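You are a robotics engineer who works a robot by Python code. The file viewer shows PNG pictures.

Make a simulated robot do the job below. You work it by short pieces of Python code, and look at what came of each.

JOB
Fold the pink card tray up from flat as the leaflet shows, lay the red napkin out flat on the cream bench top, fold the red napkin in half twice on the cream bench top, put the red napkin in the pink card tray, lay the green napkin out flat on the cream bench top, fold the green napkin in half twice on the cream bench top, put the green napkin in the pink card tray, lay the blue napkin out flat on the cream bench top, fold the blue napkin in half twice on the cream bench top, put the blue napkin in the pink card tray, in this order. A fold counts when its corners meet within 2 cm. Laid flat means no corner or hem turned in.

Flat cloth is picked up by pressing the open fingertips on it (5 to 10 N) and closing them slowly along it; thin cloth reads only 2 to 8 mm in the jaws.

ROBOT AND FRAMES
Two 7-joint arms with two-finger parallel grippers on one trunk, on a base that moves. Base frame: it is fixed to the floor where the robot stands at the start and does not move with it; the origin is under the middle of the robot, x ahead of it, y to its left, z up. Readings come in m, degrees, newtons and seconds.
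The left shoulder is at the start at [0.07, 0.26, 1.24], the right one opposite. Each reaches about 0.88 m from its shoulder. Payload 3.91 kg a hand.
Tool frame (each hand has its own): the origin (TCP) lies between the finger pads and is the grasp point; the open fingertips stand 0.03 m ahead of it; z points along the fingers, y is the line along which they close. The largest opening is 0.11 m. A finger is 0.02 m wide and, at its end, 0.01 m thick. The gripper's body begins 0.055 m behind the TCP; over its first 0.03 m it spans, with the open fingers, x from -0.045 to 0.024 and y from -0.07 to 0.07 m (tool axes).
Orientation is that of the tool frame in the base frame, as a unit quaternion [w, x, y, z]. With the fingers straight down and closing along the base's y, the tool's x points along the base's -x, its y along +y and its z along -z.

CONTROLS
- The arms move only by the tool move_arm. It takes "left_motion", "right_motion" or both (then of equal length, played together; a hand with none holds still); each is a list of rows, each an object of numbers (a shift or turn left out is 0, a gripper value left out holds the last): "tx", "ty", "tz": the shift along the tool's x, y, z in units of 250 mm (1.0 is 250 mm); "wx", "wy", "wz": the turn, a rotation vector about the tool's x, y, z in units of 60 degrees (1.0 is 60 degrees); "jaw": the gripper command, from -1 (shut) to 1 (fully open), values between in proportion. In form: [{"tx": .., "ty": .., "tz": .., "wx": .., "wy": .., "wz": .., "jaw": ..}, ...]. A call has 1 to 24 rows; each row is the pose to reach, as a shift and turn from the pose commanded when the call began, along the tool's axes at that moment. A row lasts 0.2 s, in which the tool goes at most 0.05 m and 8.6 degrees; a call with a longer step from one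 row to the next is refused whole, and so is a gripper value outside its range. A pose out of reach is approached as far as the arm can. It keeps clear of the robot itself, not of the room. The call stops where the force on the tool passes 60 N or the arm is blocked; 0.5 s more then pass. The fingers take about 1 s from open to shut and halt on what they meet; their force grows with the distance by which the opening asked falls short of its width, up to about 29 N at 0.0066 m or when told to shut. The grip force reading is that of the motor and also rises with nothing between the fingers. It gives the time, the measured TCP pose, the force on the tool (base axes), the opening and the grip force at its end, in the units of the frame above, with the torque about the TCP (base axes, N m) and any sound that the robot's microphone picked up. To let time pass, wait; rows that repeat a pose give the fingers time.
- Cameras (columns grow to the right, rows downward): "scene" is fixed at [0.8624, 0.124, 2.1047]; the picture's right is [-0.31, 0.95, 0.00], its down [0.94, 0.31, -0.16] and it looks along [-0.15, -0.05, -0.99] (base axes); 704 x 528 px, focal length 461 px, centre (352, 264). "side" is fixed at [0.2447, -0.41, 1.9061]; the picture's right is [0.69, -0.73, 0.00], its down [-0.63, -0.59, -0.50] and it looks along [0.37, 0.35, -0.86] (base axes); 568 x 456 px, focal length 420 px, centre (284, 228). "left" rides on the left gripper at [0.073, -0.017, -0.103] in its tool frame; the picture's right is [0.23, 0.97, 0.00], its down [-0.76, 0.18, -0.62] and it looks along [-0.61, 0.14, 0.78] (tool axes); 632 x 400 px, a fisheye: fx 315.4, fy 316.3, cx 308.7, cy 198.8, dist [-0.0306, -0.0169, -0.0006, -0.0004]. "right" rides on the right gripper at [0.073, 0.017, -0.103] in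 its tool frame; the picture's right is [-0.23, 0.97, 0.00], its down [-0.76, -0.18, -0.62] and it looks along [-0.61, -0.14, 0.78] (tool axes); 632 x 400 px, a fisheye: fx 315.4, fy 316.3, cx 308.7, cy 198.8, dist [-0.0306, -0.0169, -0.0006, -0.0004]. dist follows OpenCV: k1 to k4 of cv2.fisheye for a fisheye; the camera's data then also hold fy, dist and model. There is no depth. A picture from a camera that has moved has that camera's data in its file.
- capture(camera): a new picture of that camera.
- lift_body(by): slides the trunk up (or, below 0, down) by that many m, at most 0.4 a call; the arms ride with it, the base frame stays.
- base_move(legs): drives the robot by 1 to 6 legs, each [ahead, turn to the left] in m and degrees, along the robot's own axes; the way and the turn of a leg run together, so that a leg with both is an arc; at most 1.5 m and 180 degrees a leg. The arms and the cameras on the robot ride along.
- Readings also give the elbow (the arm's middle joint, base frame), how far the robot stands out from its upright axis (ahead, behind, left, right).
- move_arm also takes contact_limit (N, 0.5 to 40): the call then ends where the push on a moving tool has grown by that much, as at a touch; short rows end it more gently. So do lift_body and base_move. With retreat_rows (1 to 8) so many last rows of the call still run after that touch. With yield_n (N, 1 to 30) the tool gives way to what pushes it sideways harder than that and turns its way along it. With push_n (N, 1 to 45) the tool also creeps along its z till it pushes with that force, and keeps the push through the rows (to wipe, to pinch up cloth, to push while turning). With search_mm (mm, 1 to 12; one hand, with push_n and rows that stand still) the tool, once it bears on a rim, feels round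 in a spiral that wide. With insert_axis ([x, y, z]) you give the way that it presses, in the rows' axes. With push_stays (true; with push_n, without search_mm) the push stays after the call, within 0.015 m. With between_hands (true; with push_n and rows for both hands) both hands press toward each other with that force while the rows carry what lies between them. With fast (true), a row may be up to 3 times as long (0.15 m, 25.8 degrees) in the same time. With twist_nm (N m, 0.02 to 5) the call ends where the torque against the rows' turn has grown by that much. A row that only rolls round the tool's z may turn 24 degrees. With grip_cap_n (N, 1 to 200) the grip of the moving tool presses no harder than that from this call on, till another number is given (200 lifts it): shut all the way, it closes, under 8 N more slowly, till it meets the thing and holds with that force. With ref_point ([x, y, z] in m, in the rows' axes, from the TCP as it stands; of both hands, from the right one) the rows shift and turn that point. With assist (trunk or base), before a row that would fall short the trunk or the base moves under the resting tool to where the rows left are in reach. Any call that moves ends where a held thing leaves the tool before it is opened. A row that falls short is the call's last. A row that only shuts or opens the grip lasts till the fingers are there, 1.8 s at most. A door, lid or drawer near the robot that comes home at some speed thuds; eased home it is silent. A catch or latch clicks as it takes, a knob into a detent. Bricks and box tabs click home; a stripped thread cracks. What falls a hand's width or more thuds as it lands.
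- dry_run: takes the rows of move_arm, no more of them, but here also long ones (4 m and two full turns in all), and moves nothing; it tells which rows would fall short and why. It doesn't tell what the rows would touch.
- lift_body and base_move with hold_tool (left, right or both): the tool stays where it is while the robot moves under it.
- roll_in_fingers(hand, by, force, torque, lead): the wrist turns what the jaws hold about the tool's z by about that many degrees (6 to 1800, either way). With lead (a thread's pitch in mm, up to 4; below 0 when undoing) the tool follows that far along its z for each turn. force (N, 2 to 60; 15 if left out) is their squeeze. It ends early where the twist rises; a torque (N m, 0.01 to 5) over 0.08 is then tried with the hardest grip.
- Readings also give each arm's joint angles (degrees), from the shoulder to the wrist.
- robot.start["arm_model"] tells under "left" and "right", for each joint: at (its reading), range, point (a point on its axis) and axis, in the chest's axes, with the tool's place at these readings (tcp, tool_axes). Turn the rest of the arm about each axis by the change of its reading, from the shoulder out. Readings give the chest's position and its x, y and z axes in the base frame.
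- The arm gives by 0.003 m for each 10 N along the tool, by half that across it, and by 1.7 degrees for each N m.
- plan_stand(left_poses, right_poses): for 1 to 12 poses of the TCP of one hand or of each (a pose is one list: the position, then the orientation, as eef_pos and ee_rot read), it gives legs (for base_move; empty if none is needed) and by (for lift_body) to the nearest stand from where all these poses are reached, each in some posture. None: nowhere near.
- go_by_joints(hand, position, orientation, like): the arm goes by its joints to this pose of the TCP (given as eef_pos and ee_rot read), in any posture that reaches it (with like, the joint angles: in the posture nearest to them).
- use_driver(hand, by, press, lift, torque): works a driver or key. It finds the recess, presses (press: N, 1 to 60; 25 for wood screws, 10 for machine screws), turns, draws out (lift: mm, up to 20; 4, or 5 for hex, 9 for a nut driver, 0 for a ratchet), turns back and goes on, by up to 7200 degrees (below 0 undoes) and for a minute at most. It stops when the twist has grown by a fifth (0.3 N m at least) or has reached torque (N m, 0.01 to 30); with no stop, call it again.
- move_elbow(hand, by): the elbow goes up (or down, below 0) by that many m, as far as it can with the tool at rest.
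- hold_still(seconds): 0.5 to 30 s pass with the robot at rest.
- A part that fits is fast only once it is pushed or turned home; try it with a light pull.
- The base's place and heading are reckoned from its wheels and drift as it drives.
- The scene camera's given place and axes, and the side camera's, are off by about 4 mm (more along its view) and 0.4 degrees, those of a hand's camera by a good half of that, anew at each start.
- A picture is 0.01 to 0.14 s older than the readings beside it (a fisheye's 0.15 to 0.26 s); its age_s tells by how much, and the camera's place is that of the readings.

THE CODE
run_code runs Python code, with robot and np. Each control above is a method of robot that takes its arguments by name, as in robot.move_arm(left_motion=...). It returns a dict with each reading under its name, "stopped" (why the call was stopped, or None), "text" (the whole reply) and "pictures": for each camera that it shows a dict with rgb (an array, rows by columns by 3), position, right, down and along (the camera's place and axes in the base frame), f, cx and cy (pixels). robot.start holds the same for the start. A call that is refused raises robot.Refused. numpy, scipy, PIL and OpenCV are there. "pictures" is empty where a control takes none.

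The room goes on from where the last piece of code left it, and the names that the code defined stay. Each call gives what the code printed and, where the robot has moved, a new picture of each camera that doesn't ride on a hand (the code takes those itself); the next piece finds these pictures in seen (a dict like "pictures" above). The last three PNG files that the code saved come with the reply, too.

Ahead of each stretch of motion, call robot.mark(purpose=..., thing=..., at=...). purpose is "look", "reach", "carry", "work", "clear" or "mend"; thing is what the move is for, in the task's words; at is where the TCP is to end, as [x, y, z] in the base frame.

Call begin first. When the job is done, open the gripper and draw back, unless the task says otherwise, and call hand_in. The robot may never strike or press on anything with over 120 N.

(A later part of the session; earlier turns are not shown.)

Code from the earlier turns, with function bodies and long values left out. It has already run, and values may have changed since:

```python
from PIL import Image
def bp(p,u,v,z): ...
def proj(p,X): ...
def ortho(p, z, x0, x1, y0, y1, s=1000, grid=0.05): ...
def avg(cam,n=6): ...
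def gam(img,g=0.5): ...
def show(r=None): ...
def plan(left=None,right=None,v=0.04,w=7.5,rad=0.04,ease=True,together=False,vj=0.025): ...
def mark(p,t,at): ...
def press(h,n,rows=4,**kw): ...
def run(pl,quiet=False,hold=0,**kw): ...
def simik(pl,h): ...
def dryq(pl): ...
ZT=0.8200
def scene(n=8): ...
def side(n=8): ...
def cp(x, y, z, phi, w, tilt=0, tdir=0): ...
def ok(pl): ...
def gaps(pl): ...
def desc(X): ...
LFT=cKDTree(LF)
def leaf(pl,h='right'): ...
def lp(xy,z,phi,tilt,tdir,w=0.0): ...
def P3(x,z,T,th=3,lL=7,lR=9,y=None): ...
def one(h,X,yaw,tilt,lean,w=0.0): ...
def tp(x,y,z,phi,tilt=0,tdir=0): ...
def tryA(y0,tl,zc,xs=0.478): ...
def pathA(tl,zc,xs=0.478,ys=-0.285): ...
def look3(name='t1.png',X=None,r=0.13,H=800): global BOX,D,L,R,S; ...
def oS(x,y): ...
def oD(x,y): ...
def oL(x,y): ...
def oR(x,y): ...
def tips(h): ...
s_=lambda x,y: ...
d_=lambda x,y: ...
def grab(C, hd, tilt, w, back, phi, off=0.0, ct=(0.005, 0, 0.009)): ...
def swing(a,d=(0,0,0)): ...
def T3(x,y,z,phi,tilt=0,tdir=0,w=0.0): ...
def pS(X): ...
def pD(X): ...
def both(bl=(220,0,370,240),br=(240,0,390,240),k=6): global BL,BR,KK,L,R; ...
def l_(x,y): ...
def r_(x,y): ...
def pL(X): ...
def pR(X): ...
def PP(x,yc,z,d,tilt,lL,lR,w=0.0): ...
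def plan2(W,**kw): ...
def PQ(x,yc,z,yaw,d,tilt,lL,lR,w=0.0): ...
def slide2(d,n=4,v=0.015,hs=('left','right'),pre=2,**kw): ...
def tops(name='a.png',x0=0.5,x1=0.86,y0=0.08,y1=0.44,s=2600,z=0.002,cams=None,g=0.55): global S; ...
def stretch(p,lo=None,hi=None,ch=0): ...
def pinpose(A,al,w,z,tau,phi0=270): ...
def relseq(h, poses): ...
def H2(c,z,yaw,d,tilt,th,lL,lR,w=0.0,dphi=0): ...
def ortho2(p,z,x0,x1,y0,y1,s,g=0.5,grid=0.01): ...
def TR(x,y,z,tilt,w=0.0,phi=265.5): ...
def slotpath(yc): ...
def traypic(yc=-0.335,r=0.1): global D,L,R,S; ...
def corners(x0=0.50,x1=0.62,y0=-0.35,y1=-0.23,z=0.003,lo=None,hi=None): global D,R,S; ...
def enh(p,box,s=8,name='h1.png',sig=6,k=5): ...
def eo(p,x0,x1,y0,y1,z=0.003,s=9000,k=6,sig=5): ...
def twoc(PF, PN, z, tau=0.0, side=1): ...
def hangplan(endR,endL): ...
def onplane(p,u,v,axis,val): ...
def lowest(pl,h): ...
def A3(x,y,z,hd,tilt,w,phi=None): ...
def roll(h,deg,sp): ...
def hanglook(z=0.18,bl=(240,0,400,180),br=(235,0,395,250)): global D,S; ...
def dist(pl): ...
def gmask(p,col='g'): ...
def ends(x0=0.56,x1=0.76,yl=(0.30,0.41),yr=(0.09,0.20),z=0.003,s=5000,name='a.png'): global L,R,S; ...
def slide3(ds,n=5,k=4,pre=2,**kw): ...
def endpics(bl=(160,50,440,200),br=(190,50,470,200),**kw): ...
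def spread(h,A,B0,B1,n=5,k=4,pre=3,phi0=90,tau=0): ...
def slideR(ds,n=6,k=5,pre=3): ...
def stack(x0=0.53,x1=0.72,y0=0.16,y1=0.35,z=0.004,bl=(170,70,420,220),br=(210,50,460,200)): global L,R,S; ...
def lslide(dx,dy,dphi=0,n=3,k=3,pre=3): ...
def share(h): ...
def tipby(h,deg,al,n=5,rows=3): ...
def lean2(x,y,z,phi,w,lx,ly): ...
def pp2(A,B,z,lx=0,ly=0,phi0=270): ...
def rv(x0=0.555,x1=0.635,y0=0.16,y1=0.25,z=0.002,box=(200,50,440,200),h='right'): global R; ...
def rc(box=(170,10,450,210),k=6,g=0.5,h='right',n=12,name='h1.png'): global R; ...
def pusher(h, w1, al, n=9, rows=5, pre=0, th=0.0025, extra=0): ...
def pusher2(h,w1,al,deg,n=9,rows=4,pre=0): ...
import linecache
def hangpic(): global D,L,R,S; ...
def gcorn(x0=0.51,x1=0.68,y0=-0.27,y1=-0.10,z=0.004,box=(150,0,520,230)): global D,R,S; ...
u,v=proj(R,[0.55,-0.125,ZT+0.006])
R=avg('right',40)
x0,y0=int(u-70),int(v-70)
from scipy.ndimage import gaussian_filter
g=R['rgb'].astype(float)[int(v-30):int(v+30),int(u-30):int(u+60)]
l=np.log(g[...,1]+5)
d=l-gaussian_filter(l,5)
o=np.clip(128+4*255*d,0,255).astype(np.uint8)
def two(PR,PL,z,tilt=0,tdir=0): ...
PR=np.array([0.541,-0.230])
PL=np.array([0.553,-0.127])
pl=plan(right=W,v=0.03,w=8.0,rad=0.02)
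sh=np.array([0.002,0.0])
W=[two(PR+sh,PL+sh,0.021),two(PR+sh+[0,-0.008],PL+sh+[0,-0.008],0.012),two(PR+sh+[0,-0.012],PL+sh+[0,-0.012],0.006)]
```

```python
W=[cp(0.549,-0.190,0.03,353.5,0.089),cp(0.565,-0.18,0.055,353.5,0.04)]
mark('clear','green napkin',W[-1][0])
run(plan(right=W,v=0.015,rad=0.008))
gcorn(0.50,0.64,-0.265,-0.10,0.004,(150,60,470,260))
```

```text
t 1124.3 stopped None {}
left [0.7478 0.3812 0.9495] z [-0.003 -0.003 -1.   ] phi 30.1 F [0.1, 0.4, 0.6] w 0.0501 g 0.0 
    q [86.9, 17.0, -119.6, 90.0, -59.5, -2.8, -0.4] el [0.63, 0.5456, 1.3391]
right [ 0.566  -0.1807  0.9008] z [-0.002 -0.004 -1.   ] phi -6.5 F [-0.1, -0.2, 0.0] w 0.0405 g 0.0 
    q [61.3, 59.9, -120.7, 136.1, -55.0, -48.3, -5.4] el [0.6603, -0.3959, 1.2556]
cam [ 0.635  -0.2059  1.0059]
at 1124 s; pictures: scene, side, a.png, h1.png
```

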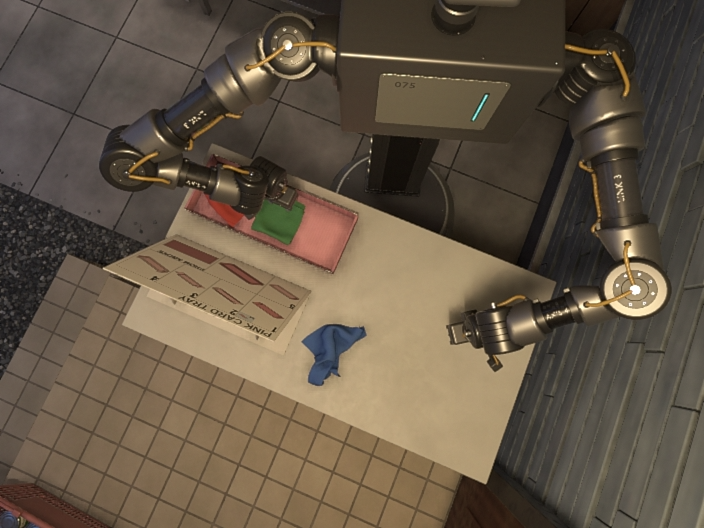

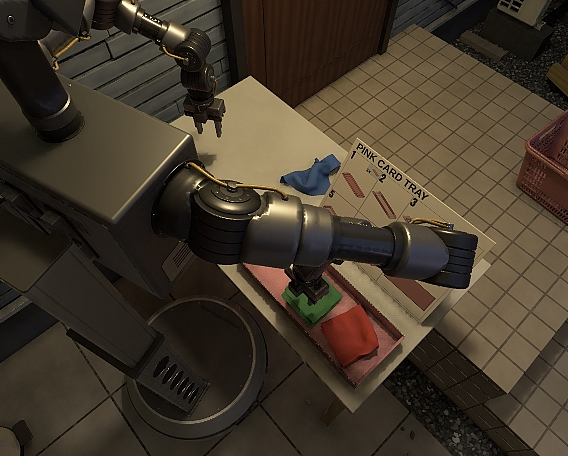

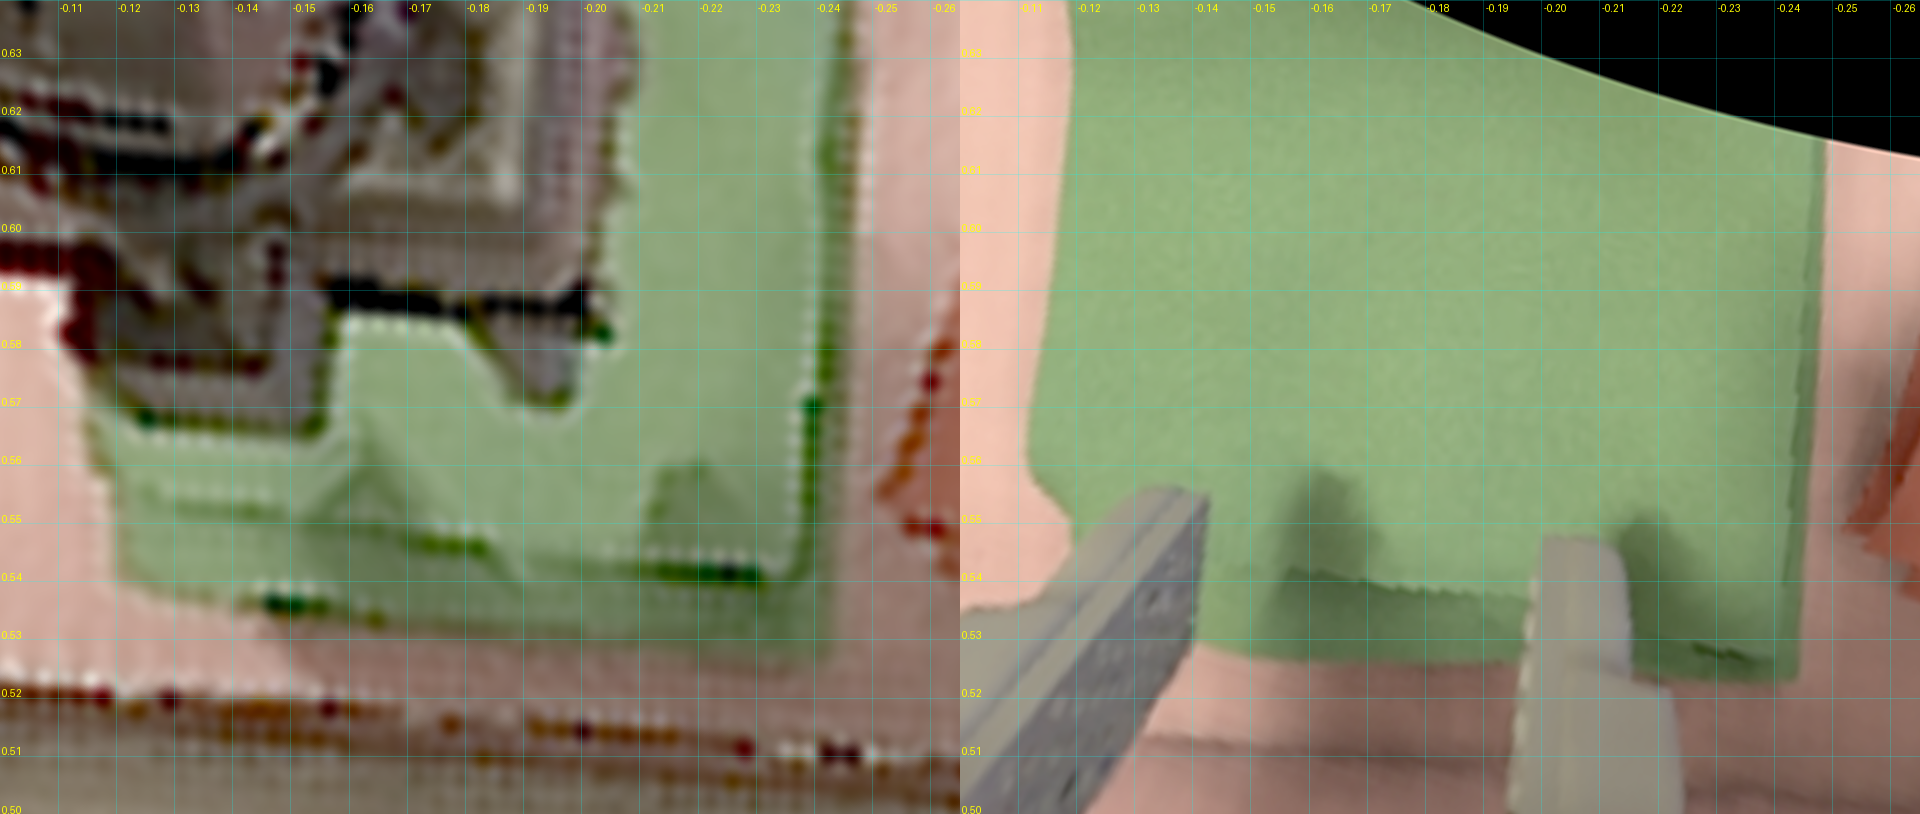

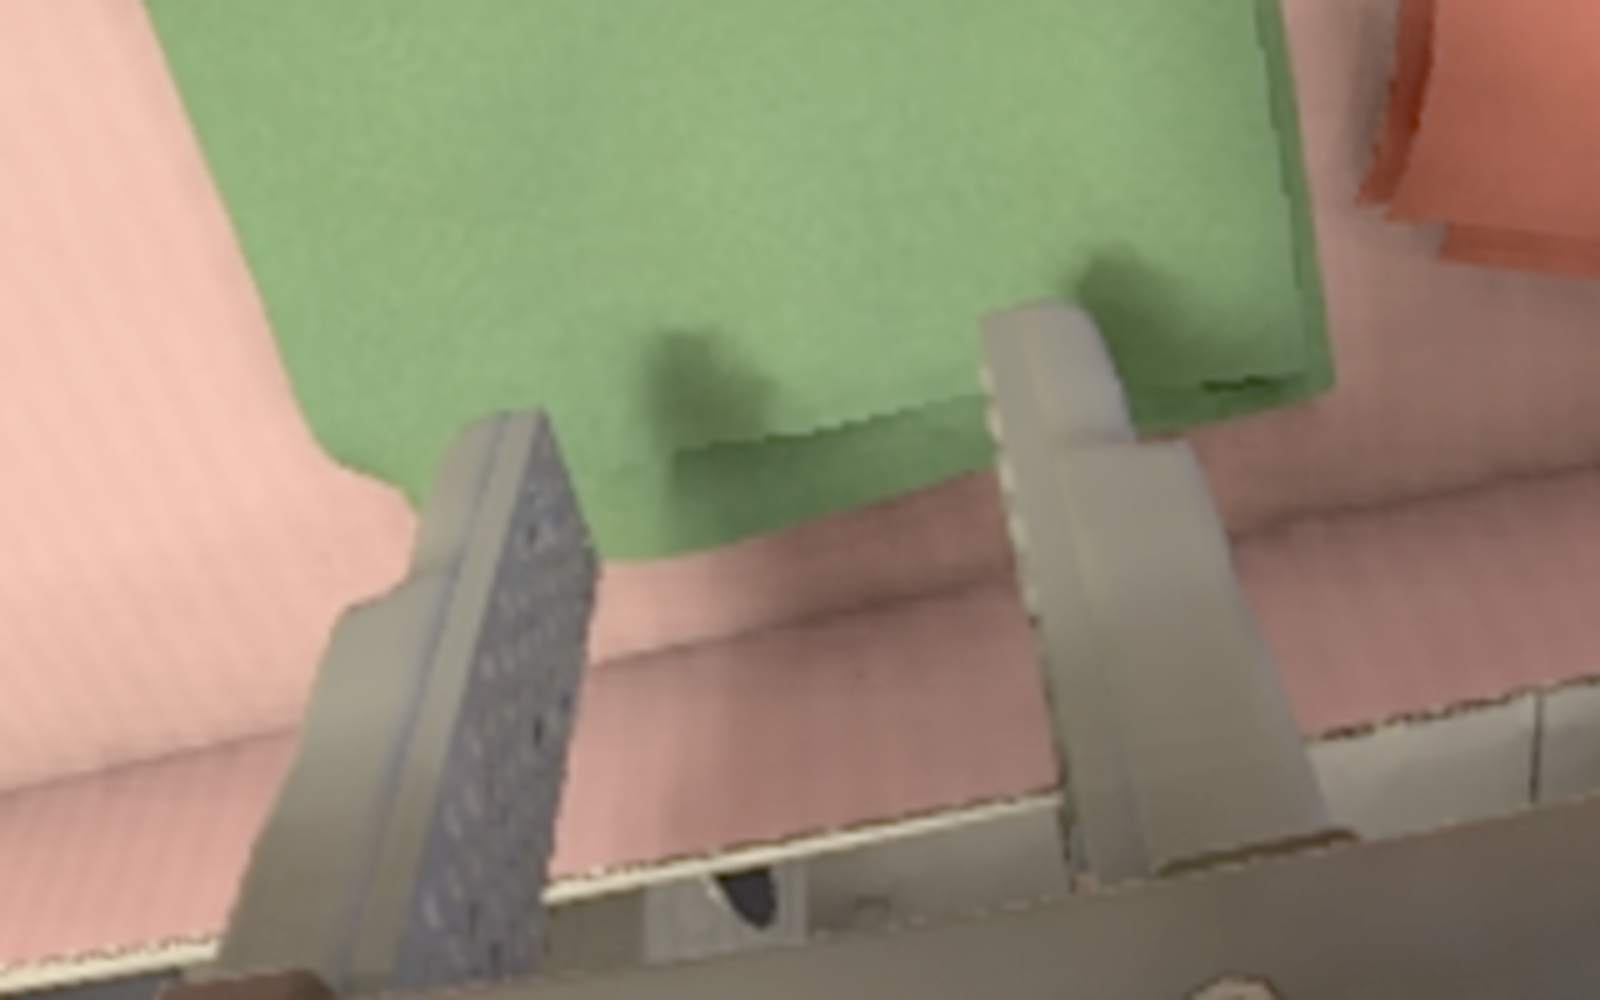

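```python
S=scene(16);D=side(16);L=avg('left',20)
ims=[ortho2(p,0.01,0.78,1.03,-0.04,0.20,3900,0.55,0.02) for p in (S,D)]
im=Image.new('RGB',(ims[0].width*2,ims[0].height));im.paste(ims[0],(0,0));im.paste(ims[1],(ims[0].width,0));im.save('a.png')
Image.fromarray(gam(L['rgb'],0.5)).crop((490,130,632,250)).resize((1420,1200),Image.LANCZOS).save('h1.png')
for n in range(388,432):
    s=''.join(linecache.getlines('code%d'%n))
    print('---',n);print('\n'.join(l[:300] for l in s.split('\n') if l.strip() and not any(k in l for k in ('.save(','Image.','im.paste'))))
```

```text
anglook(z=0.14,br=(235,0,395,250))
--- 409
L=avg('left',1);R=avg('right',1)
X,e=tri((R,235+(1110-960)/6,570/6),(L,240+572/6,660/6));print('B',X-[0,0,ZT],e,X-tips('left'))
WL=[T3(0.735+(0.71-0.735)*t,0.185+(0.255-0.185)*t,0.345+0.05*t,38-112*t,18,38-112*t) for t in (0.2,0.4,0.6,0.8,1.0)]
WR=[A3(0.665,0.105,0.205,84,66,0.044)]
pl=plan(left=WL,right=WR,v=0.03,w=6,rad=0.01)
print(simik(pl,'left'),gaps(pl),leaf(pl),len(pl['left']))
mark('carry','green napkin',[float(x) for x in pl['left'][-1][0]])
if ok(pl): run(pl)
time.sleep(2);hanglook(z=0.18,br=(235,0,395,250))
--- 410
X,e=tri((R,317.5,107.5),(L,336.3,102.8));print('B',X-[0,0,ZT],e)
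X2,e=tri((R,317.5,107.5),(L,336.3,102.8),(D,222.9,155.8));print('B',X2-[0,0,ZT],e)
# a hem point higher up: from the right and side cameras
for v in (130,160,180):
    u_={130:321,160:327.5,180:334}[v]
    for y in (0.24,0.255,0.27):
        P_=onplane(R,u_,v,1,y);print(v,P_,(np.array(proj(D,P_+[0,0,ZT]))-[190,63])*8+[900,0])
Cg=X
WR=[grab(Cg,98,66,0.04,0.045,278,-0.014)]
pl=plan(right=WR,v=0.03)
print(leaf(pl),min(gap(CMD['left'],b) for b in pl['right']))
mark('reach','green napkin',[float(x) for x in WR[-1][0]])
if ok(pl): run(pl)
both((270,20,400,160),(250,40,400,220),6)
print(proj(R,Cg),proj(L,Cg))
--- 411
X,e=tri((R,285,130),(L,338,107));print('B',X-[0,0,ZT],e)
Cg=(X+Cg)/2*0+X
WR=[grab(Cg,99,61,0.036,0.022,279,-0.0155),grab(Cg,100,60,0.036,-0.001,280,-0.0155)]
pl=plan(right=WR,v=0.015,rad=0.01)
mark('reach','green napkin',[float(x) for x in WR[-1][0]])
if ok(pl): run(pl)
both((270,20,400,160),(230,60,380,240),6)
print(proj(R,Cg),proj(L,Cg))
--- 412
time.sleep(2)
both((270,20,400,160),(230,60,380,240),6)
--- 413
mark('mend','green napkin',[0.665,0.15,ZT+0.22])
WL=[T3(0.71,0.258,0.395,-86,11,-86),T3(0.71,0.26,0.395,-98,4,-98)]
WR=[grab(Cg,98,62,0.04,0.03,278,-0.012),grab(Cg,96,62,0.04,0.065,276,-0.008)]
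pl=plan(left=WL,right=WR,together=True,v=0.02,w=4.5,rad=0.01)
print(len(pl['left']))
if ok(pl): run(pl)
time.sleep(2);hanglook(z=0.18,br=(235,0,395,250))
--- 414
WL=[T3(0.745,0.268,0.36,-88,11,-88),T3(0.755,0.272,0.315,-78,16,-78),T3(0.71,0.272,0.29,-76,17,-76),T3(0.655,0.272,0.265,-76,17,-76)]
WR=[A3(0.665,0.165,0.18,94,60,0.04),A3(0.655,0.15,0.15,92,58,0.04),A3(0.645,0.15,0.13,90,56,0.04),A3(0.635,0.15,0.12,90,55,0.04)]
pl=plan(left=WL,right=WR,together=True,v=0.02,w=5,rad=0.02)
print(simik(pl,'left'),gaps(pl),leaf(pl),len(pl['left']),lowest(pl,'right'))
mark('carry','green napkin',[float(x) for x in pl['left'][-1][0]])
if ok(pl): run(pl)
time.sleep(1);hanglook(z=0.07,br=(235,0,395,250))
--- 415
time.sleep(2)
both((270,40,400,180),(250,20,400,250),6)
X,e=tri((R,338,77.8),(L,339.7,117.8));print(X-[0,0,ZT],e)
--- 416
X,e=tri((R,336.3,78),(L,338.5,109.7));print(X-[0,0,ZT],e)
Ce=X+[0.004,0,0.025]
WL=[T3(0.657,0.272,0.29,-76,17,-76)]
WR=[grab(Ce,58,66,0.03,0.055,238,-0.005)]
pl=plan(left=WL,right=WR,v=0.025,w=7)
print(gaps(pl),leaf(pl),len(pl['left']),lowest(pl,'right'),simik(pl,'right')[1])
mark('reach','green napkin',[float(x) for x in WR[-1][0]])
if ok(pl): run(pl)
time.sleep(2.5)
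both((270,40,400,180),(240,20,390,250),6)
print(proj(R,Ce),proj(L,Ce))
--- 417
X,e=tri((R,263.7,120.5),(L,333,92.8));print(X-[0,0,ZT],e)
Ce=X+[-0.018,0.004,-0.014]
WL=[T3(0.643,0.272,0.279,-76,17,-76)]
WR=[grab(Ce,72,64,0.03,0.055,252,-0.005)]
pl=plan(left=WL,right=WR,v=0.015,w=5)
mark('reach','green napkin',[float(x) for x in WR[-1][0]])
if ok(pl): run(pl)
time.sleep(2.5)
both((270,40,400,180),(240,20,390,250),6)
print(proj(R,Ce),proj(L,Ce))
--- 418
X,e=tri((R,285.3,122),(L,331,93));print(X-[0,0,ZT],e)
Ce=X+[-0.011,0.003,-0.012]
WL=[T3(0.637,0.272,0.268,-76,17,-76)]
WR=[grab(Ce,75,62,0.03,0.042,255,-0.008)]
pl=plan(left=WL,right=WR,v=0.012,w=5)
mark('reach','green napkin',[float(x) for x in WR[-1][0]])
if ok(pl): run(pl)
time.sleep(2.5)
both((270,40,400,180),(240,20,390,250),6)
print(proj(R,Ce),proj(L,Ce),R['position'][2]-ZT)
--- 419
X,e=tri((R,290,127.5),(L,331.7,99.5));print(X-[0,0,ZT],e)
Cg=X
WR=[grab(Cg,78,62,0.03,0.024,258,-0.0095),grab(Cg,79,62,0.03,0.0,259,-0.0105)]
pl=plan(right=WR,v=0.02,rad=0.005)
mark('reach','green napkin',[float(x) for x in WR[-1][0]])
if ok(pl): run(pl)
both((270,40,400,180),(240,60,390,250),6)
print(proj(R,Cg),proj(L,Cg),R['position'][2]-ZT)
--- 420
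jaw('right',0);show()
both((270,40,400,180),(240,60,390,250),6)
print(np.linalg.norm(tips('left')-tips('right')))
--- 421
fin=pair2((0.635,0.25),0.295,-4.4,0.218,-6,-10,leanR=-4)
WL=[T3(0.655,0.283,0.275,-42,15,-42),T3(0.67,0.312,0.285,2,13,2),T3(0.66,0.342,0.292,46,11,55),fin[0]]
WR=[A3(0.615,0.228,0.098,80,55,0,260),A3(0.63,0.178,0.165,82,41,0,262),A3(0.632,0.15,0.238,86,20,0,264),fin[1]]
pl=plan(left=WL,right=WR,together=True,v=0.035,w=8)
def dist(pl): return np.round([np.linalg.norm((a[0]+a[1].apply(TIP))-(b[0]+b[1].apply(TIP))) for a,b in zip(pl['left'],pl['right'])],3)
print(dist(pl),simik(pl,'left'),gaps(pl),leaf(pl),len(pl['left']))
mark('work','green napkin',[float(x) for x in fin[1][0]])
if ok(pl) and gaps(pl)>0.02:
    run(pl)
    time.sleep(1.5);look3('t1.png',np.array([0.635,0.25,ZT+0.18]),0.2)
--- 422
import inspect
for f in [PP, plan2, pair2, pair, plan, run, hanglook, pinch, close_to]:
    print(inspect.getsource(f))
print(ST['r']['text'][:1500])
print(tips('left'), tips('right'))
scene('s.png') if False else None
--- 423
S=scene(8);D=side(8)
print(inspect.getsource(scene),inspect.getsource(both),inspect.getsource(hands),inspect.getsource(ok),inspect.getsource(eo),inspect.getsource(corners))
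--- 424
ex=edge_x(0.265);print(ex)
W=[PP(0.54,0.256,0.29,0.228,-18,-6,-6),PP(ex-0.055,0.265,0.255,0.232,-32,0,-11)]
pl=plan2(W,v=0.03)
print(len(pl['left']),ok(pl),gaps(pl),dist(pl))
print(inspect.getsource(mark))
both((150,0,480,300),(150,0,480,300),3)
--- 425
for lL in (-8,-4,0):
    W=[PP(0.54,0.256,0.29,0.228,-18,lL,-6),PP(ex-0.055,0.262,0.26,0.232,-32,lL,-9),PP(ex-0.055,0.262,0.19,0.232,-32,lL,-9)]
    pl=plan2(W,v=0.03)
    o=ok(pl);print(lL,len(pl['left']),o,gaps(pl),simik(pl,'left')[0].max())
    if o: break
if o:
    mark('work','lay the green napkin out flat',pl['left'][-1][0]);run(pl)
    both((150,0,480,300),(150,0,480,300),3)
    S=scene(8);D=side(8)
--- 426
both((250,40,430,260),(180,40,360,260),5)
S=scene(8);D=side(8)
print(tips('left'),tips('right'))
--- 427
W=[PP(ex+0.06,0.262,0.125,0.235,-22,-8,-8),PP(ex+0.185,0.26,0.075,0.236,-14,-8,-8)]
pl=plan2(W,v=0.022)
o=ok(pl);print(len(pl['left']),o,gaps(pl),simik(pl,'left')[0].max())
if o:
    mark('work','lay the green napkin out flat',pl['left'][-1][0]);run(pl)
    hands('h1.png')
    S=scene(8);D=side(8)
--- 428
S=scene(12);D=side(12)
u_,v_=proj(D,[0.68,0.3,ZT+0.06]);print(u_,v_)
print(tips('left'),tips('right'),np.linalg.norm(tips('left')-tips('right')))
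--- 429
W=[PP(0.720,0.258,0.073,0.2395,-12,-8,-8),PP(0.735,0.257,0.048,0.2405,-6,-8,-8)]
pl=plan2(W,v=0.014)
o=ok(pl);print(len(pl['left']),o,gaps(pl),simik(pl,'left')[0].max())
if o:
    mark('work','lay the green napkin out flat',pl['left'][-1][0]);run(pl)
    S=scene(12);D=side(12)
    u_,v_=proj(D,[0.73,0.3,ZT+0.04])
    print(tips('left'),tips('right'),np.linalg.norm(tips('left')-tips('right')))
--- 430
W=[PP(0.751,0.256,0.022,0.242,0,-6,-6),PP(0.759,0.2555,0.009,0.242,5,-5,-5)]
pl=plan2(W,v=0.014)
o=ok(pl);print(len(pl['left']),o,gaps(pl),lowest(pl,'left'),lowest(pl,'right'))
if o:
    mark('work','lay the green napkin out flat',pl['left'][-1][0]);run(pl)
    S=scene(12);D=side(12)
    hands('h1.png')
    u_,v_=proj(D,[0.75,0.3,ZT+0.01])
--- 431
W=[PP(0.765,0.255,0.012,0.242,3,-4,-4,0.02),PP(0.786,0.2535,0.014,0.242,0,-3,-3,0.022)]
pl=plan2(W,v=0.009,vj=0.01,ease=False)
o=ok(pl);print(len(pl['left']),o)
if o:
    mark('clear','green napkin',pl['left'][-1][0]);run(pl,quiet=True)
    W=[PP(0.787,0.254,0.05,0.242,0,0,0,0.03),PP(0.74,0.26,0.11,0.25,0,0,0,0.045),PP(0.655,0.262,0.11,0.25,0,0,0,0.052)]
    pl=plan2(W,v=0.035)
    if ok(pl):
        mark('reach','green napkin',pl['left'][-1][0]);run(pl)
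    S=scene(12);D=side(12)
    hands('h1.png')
at 1124 s; pictures: a.png, h1.png
```

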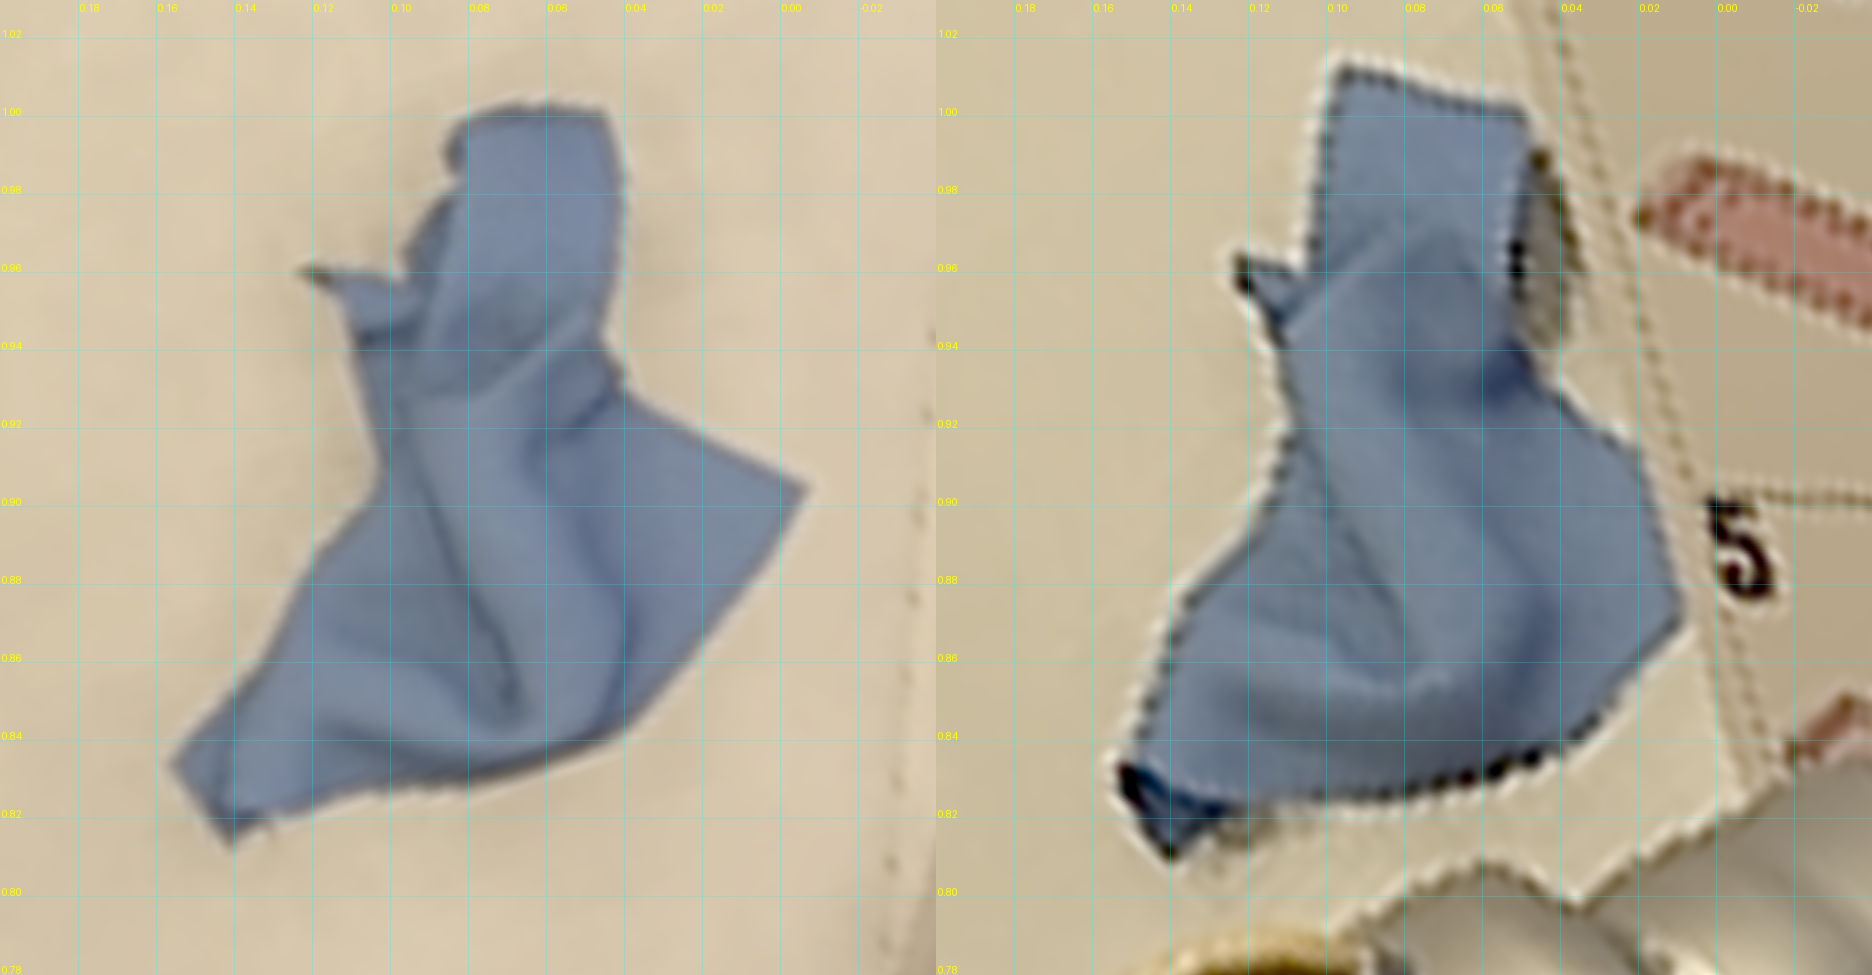

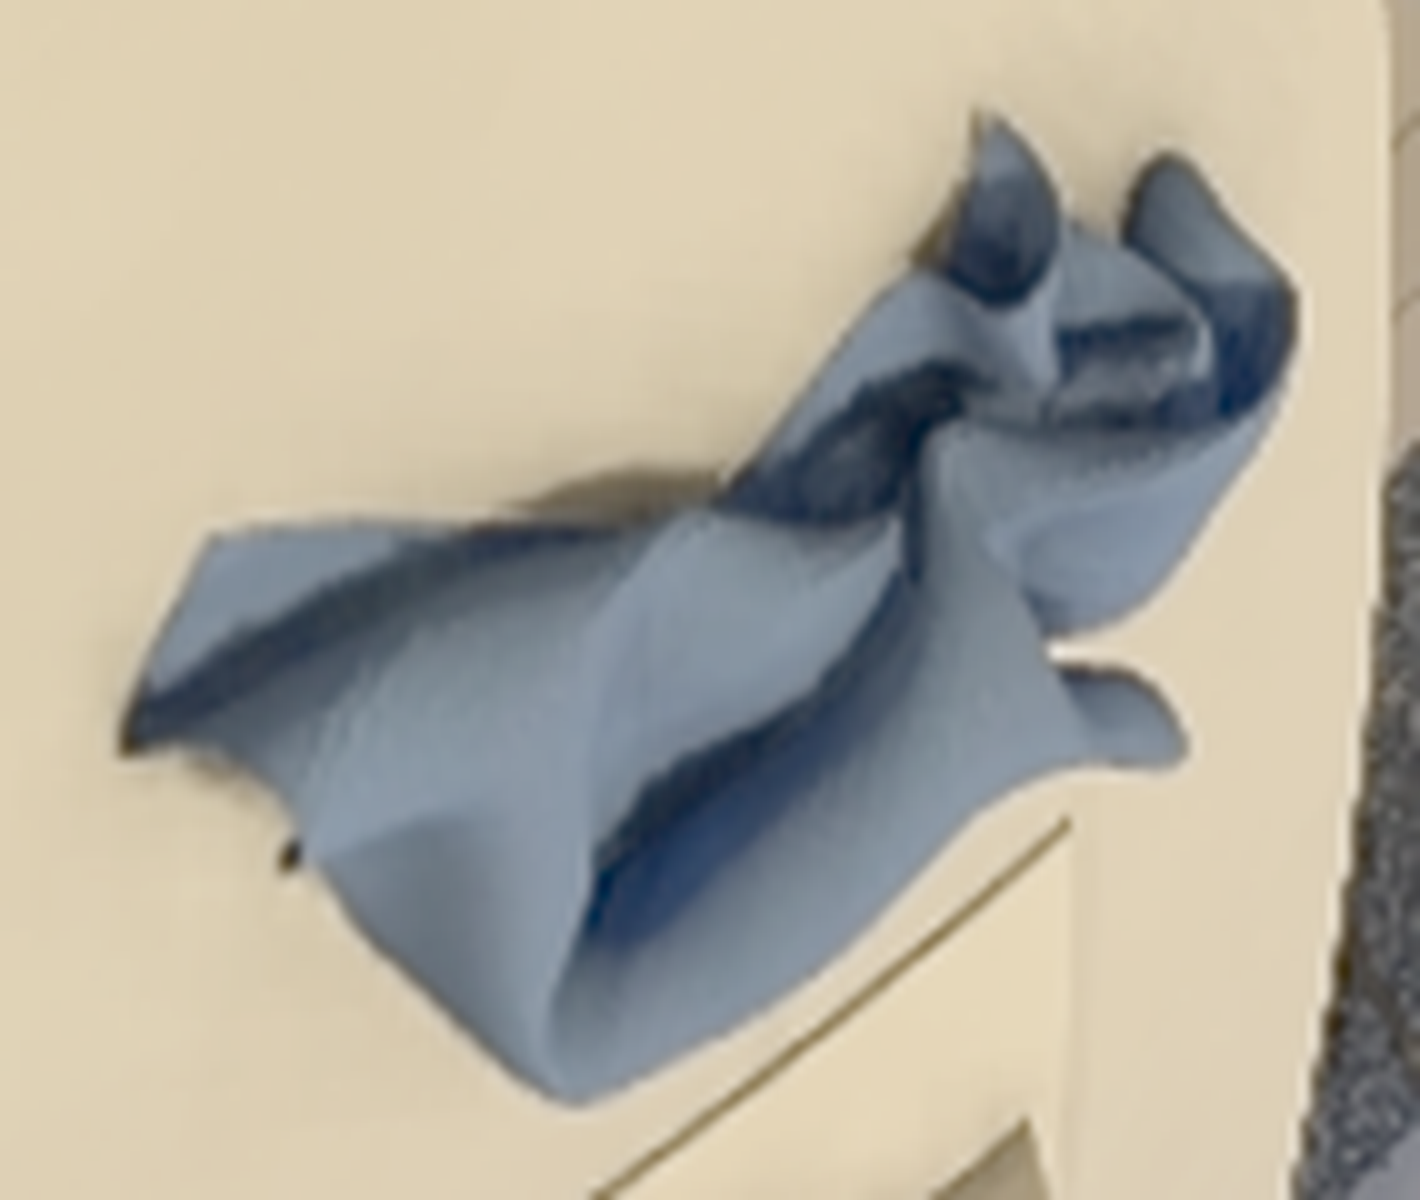

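```python
P_=LFT.data;m=P_[:,1]>-0.12
print(P_[m].min(0),P_[m].max(0))
for z in (0.0,0.05,0.1,0.15,0.2,0.25):
    k=np.abs(P_[:,2]-ZT-z)<0.008
    if k.any(): q=P_[k];print(z,q[np.argsort(-q[:,1])[:3]].round(3).tolist())
WL=[cp(0.78,0.29,0.10,70,0.05),cp(0.805,0.20,0.075,110,0.05,8,300)]
WR=[cp(0.57,-0.13,0.065,320,0.045),cp(0.565,-0.085,0.06,283,0.05)]
pl=plan(left=WL,right=WR,together=True,v=0.035,w=8)
print(len(pl['left']),gaps(pl),leaf(pl),leaf(pl,'left'),simik(pl,'left')[0].max(),dryq(pl))
```

```text
[ 0.7612 -0.1022  0.82  ] [ 0.901 -0.029  1.083]
0.0 [[0.766, -0.029, 0.82], [0.764, -0.061, 0.82], [0.761, -0.092, 0.82]]
0.15 [[0.841, -0.035, 0.966], [0.839, -0.066, 0.966], [0.836, -0.098, 0.966]]
0.2 [[0.871, -0.037, 1.025], [0.869, -0.068, 1.025], [0.866, -0.1, 1.025]]
12 0.211 0.203 0.237 0.53 every row is in reach
at 1124 s; pictures: scene, side
```

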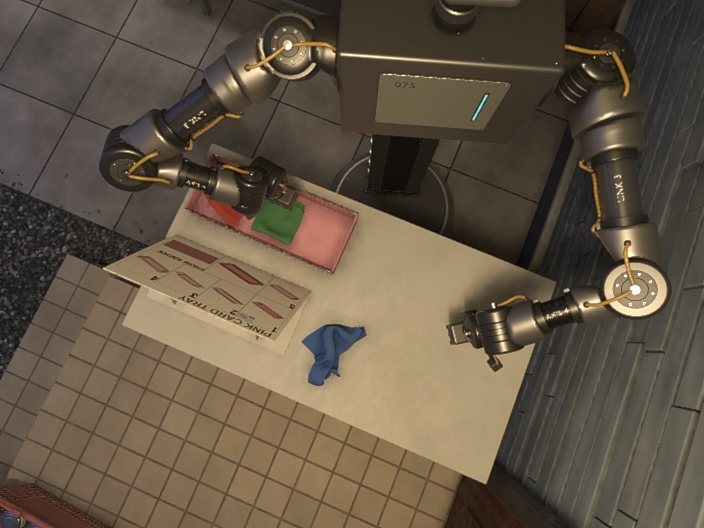

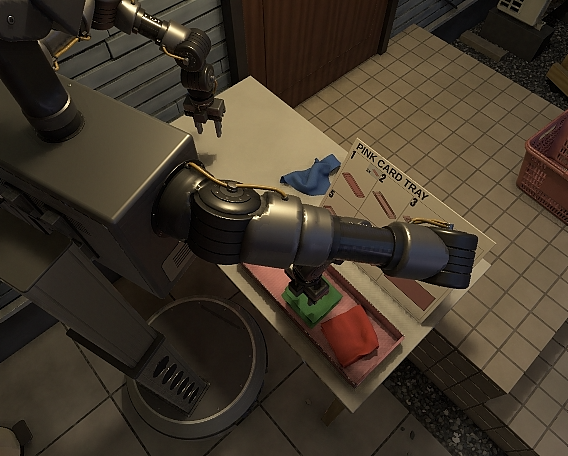

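```python
mark('reach','blue napkin',WL[-1][0])
run(pl)
R=avg('right',24);L=avg('left',16);D=side(16);S=scene(12)
ims=[ortho2(p,0.005,0.515,0.595,-0.175,-0.095,8000,g,0.01) for p,g in ((S,0.55),(D,0.42),(R,0.55))]
im=Image.new('RGB',(sum(i.width for i in ims),ims[0].height))
for k,i in enumerate(ims): im.paste(i,(k*ims[0].width,0))
im.save('a.png')
Image.fromarray(gam(L['rgb'],0.55)).crop((130,60,430,270)).resize((1800,1260),Image.LANCZOS).save('h1.png')
print(R['position'],L['position'])
```

```text
t 1127.3 stopped None {}
left [0.8014 0.2055 0.9259] z [ 0.067 -0.124 -0.99 ] phi 110.2 F [-0.1, 0.0, 0.1] w 0.0501 g 0.1 
    q [73.8, -1.7, -101.3, 67.0, -65.5, -9.7, 74.1] el [0.6504, 0.4198, 1.259]
right [ 0.5657 -0.0845  0.9053] z [-0.002 -0.003 -1.   ] phi -77.1 F [0.5, -0.7, 0.3] w 0.0493 g 0.0 
    q [69.1, 31.8, -128.6, 137.5, -66.4, -47.8, 102.0] el [0.7504, -0.2309, 1.23]
[ 0.5639 -0.162   1.0097] [0.7541 0.2796 1.0188]
at 1127 s; pictures: scene, side, a.png, h1.png
```

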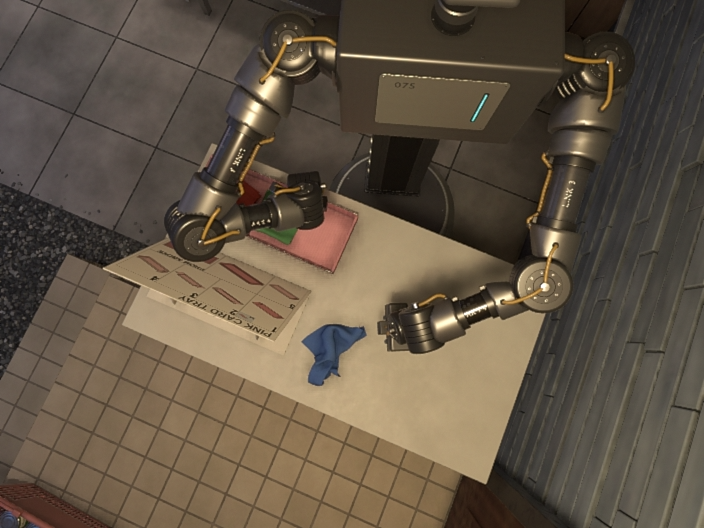

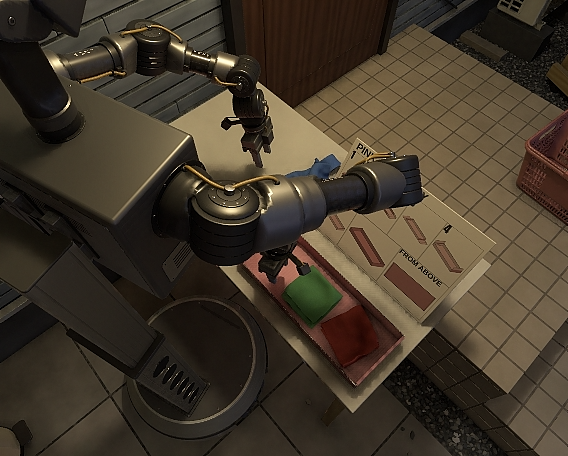

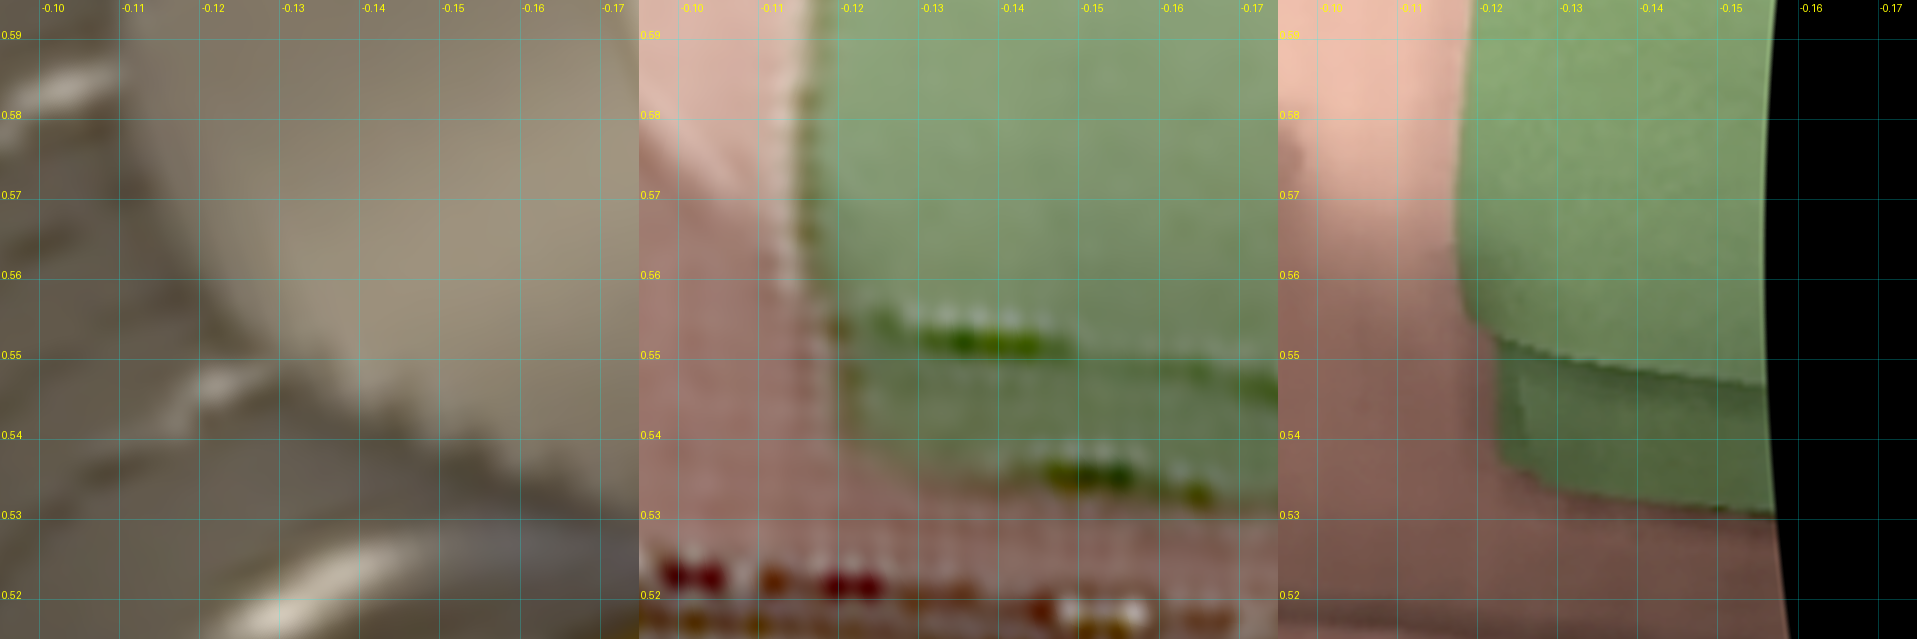

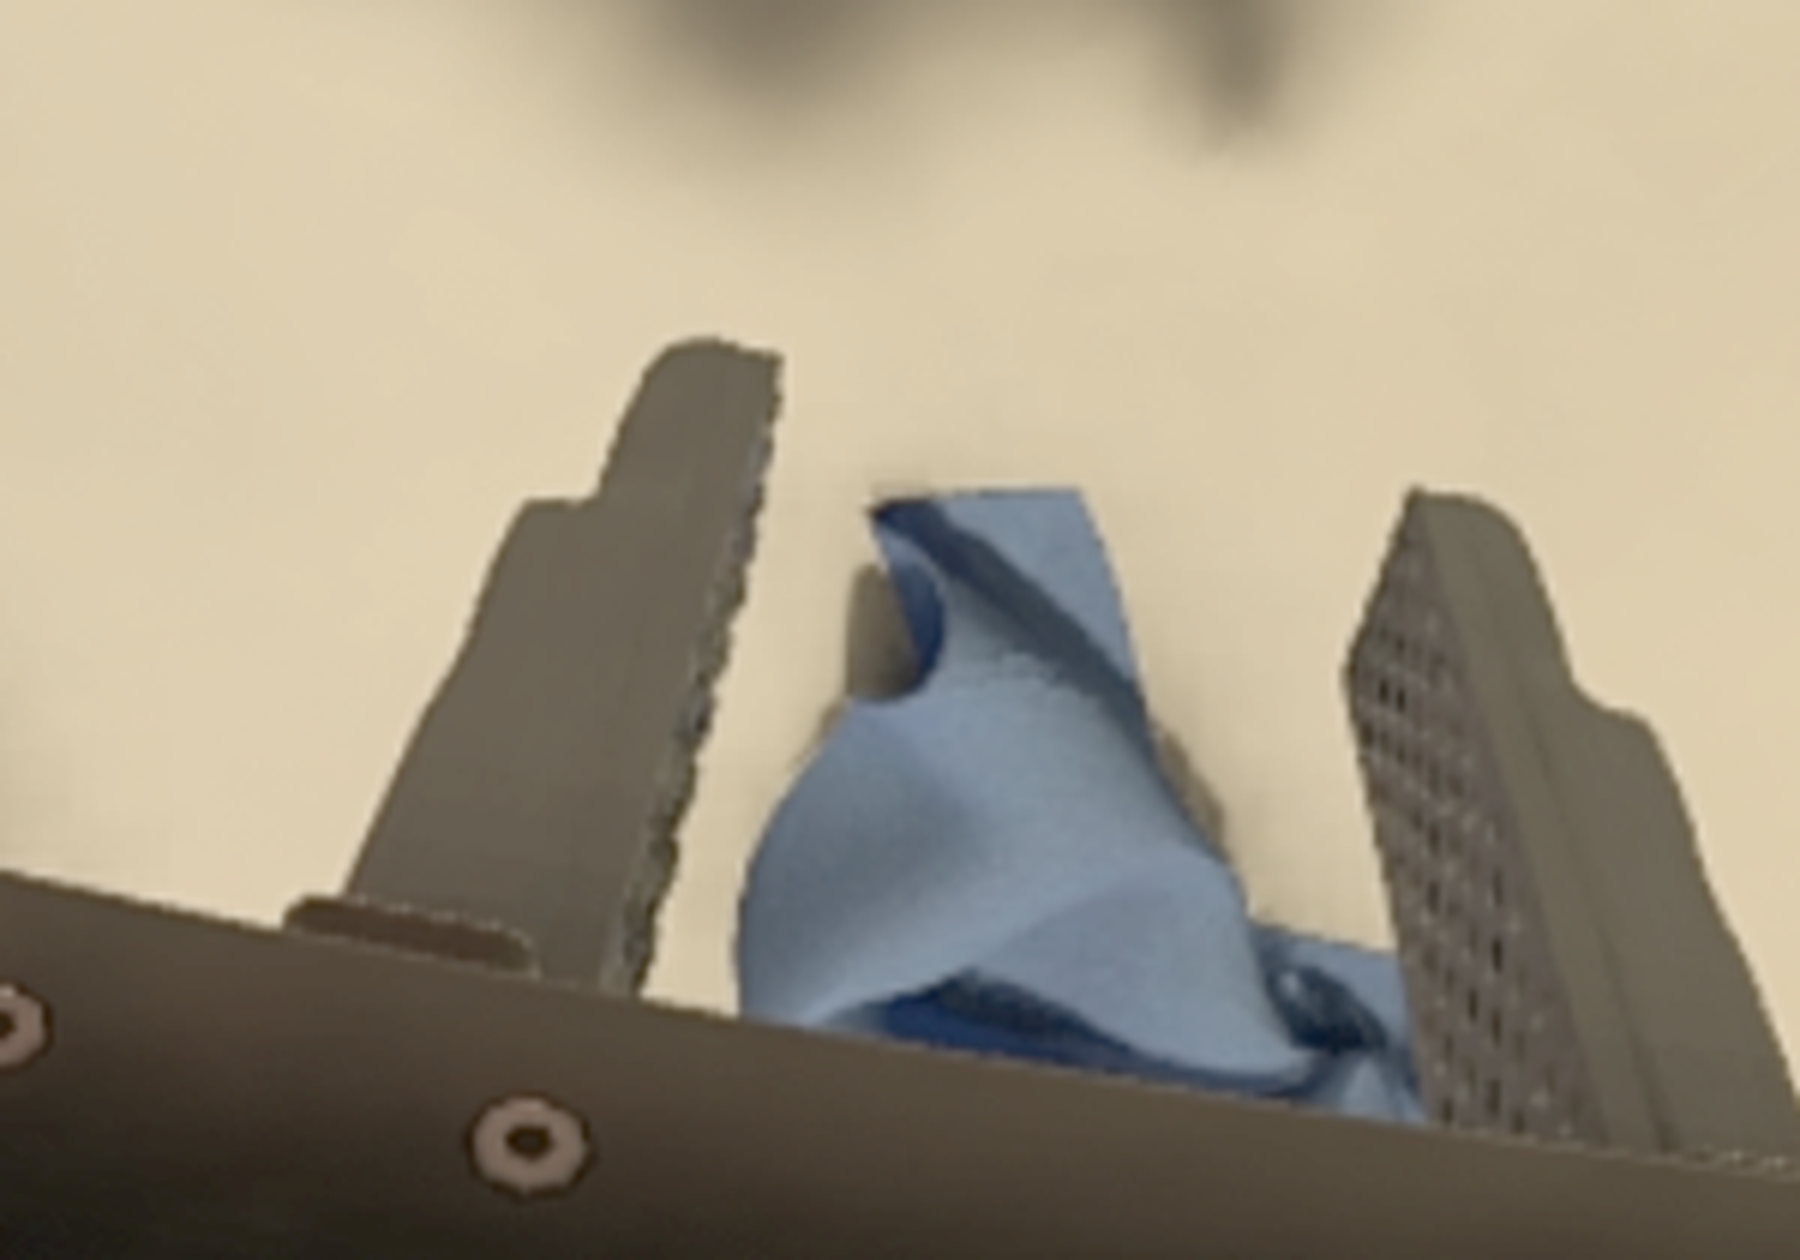

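```python
R=avg('right',40)
u,v=proj(R,[0.55,-0.125,ZT+0.005]);print(u,v)
Image.fromarray(gam(R['rgb'],0.5)).crop((int(u-60),0,int(u+45),int(v+35))).resize((105*16,int(v+35)*16),Image.BICUBIC).save('h1.png')
q=stretch(R,35,125,1)
ortho(q,ZT+0.005,0.525,0.585,-0.158,-0.105,16000,0.01).save('a.png')
```

```text
332.2205992022557 50.25998995424581
at 1127 s; pictures: h1.png, a.png
```

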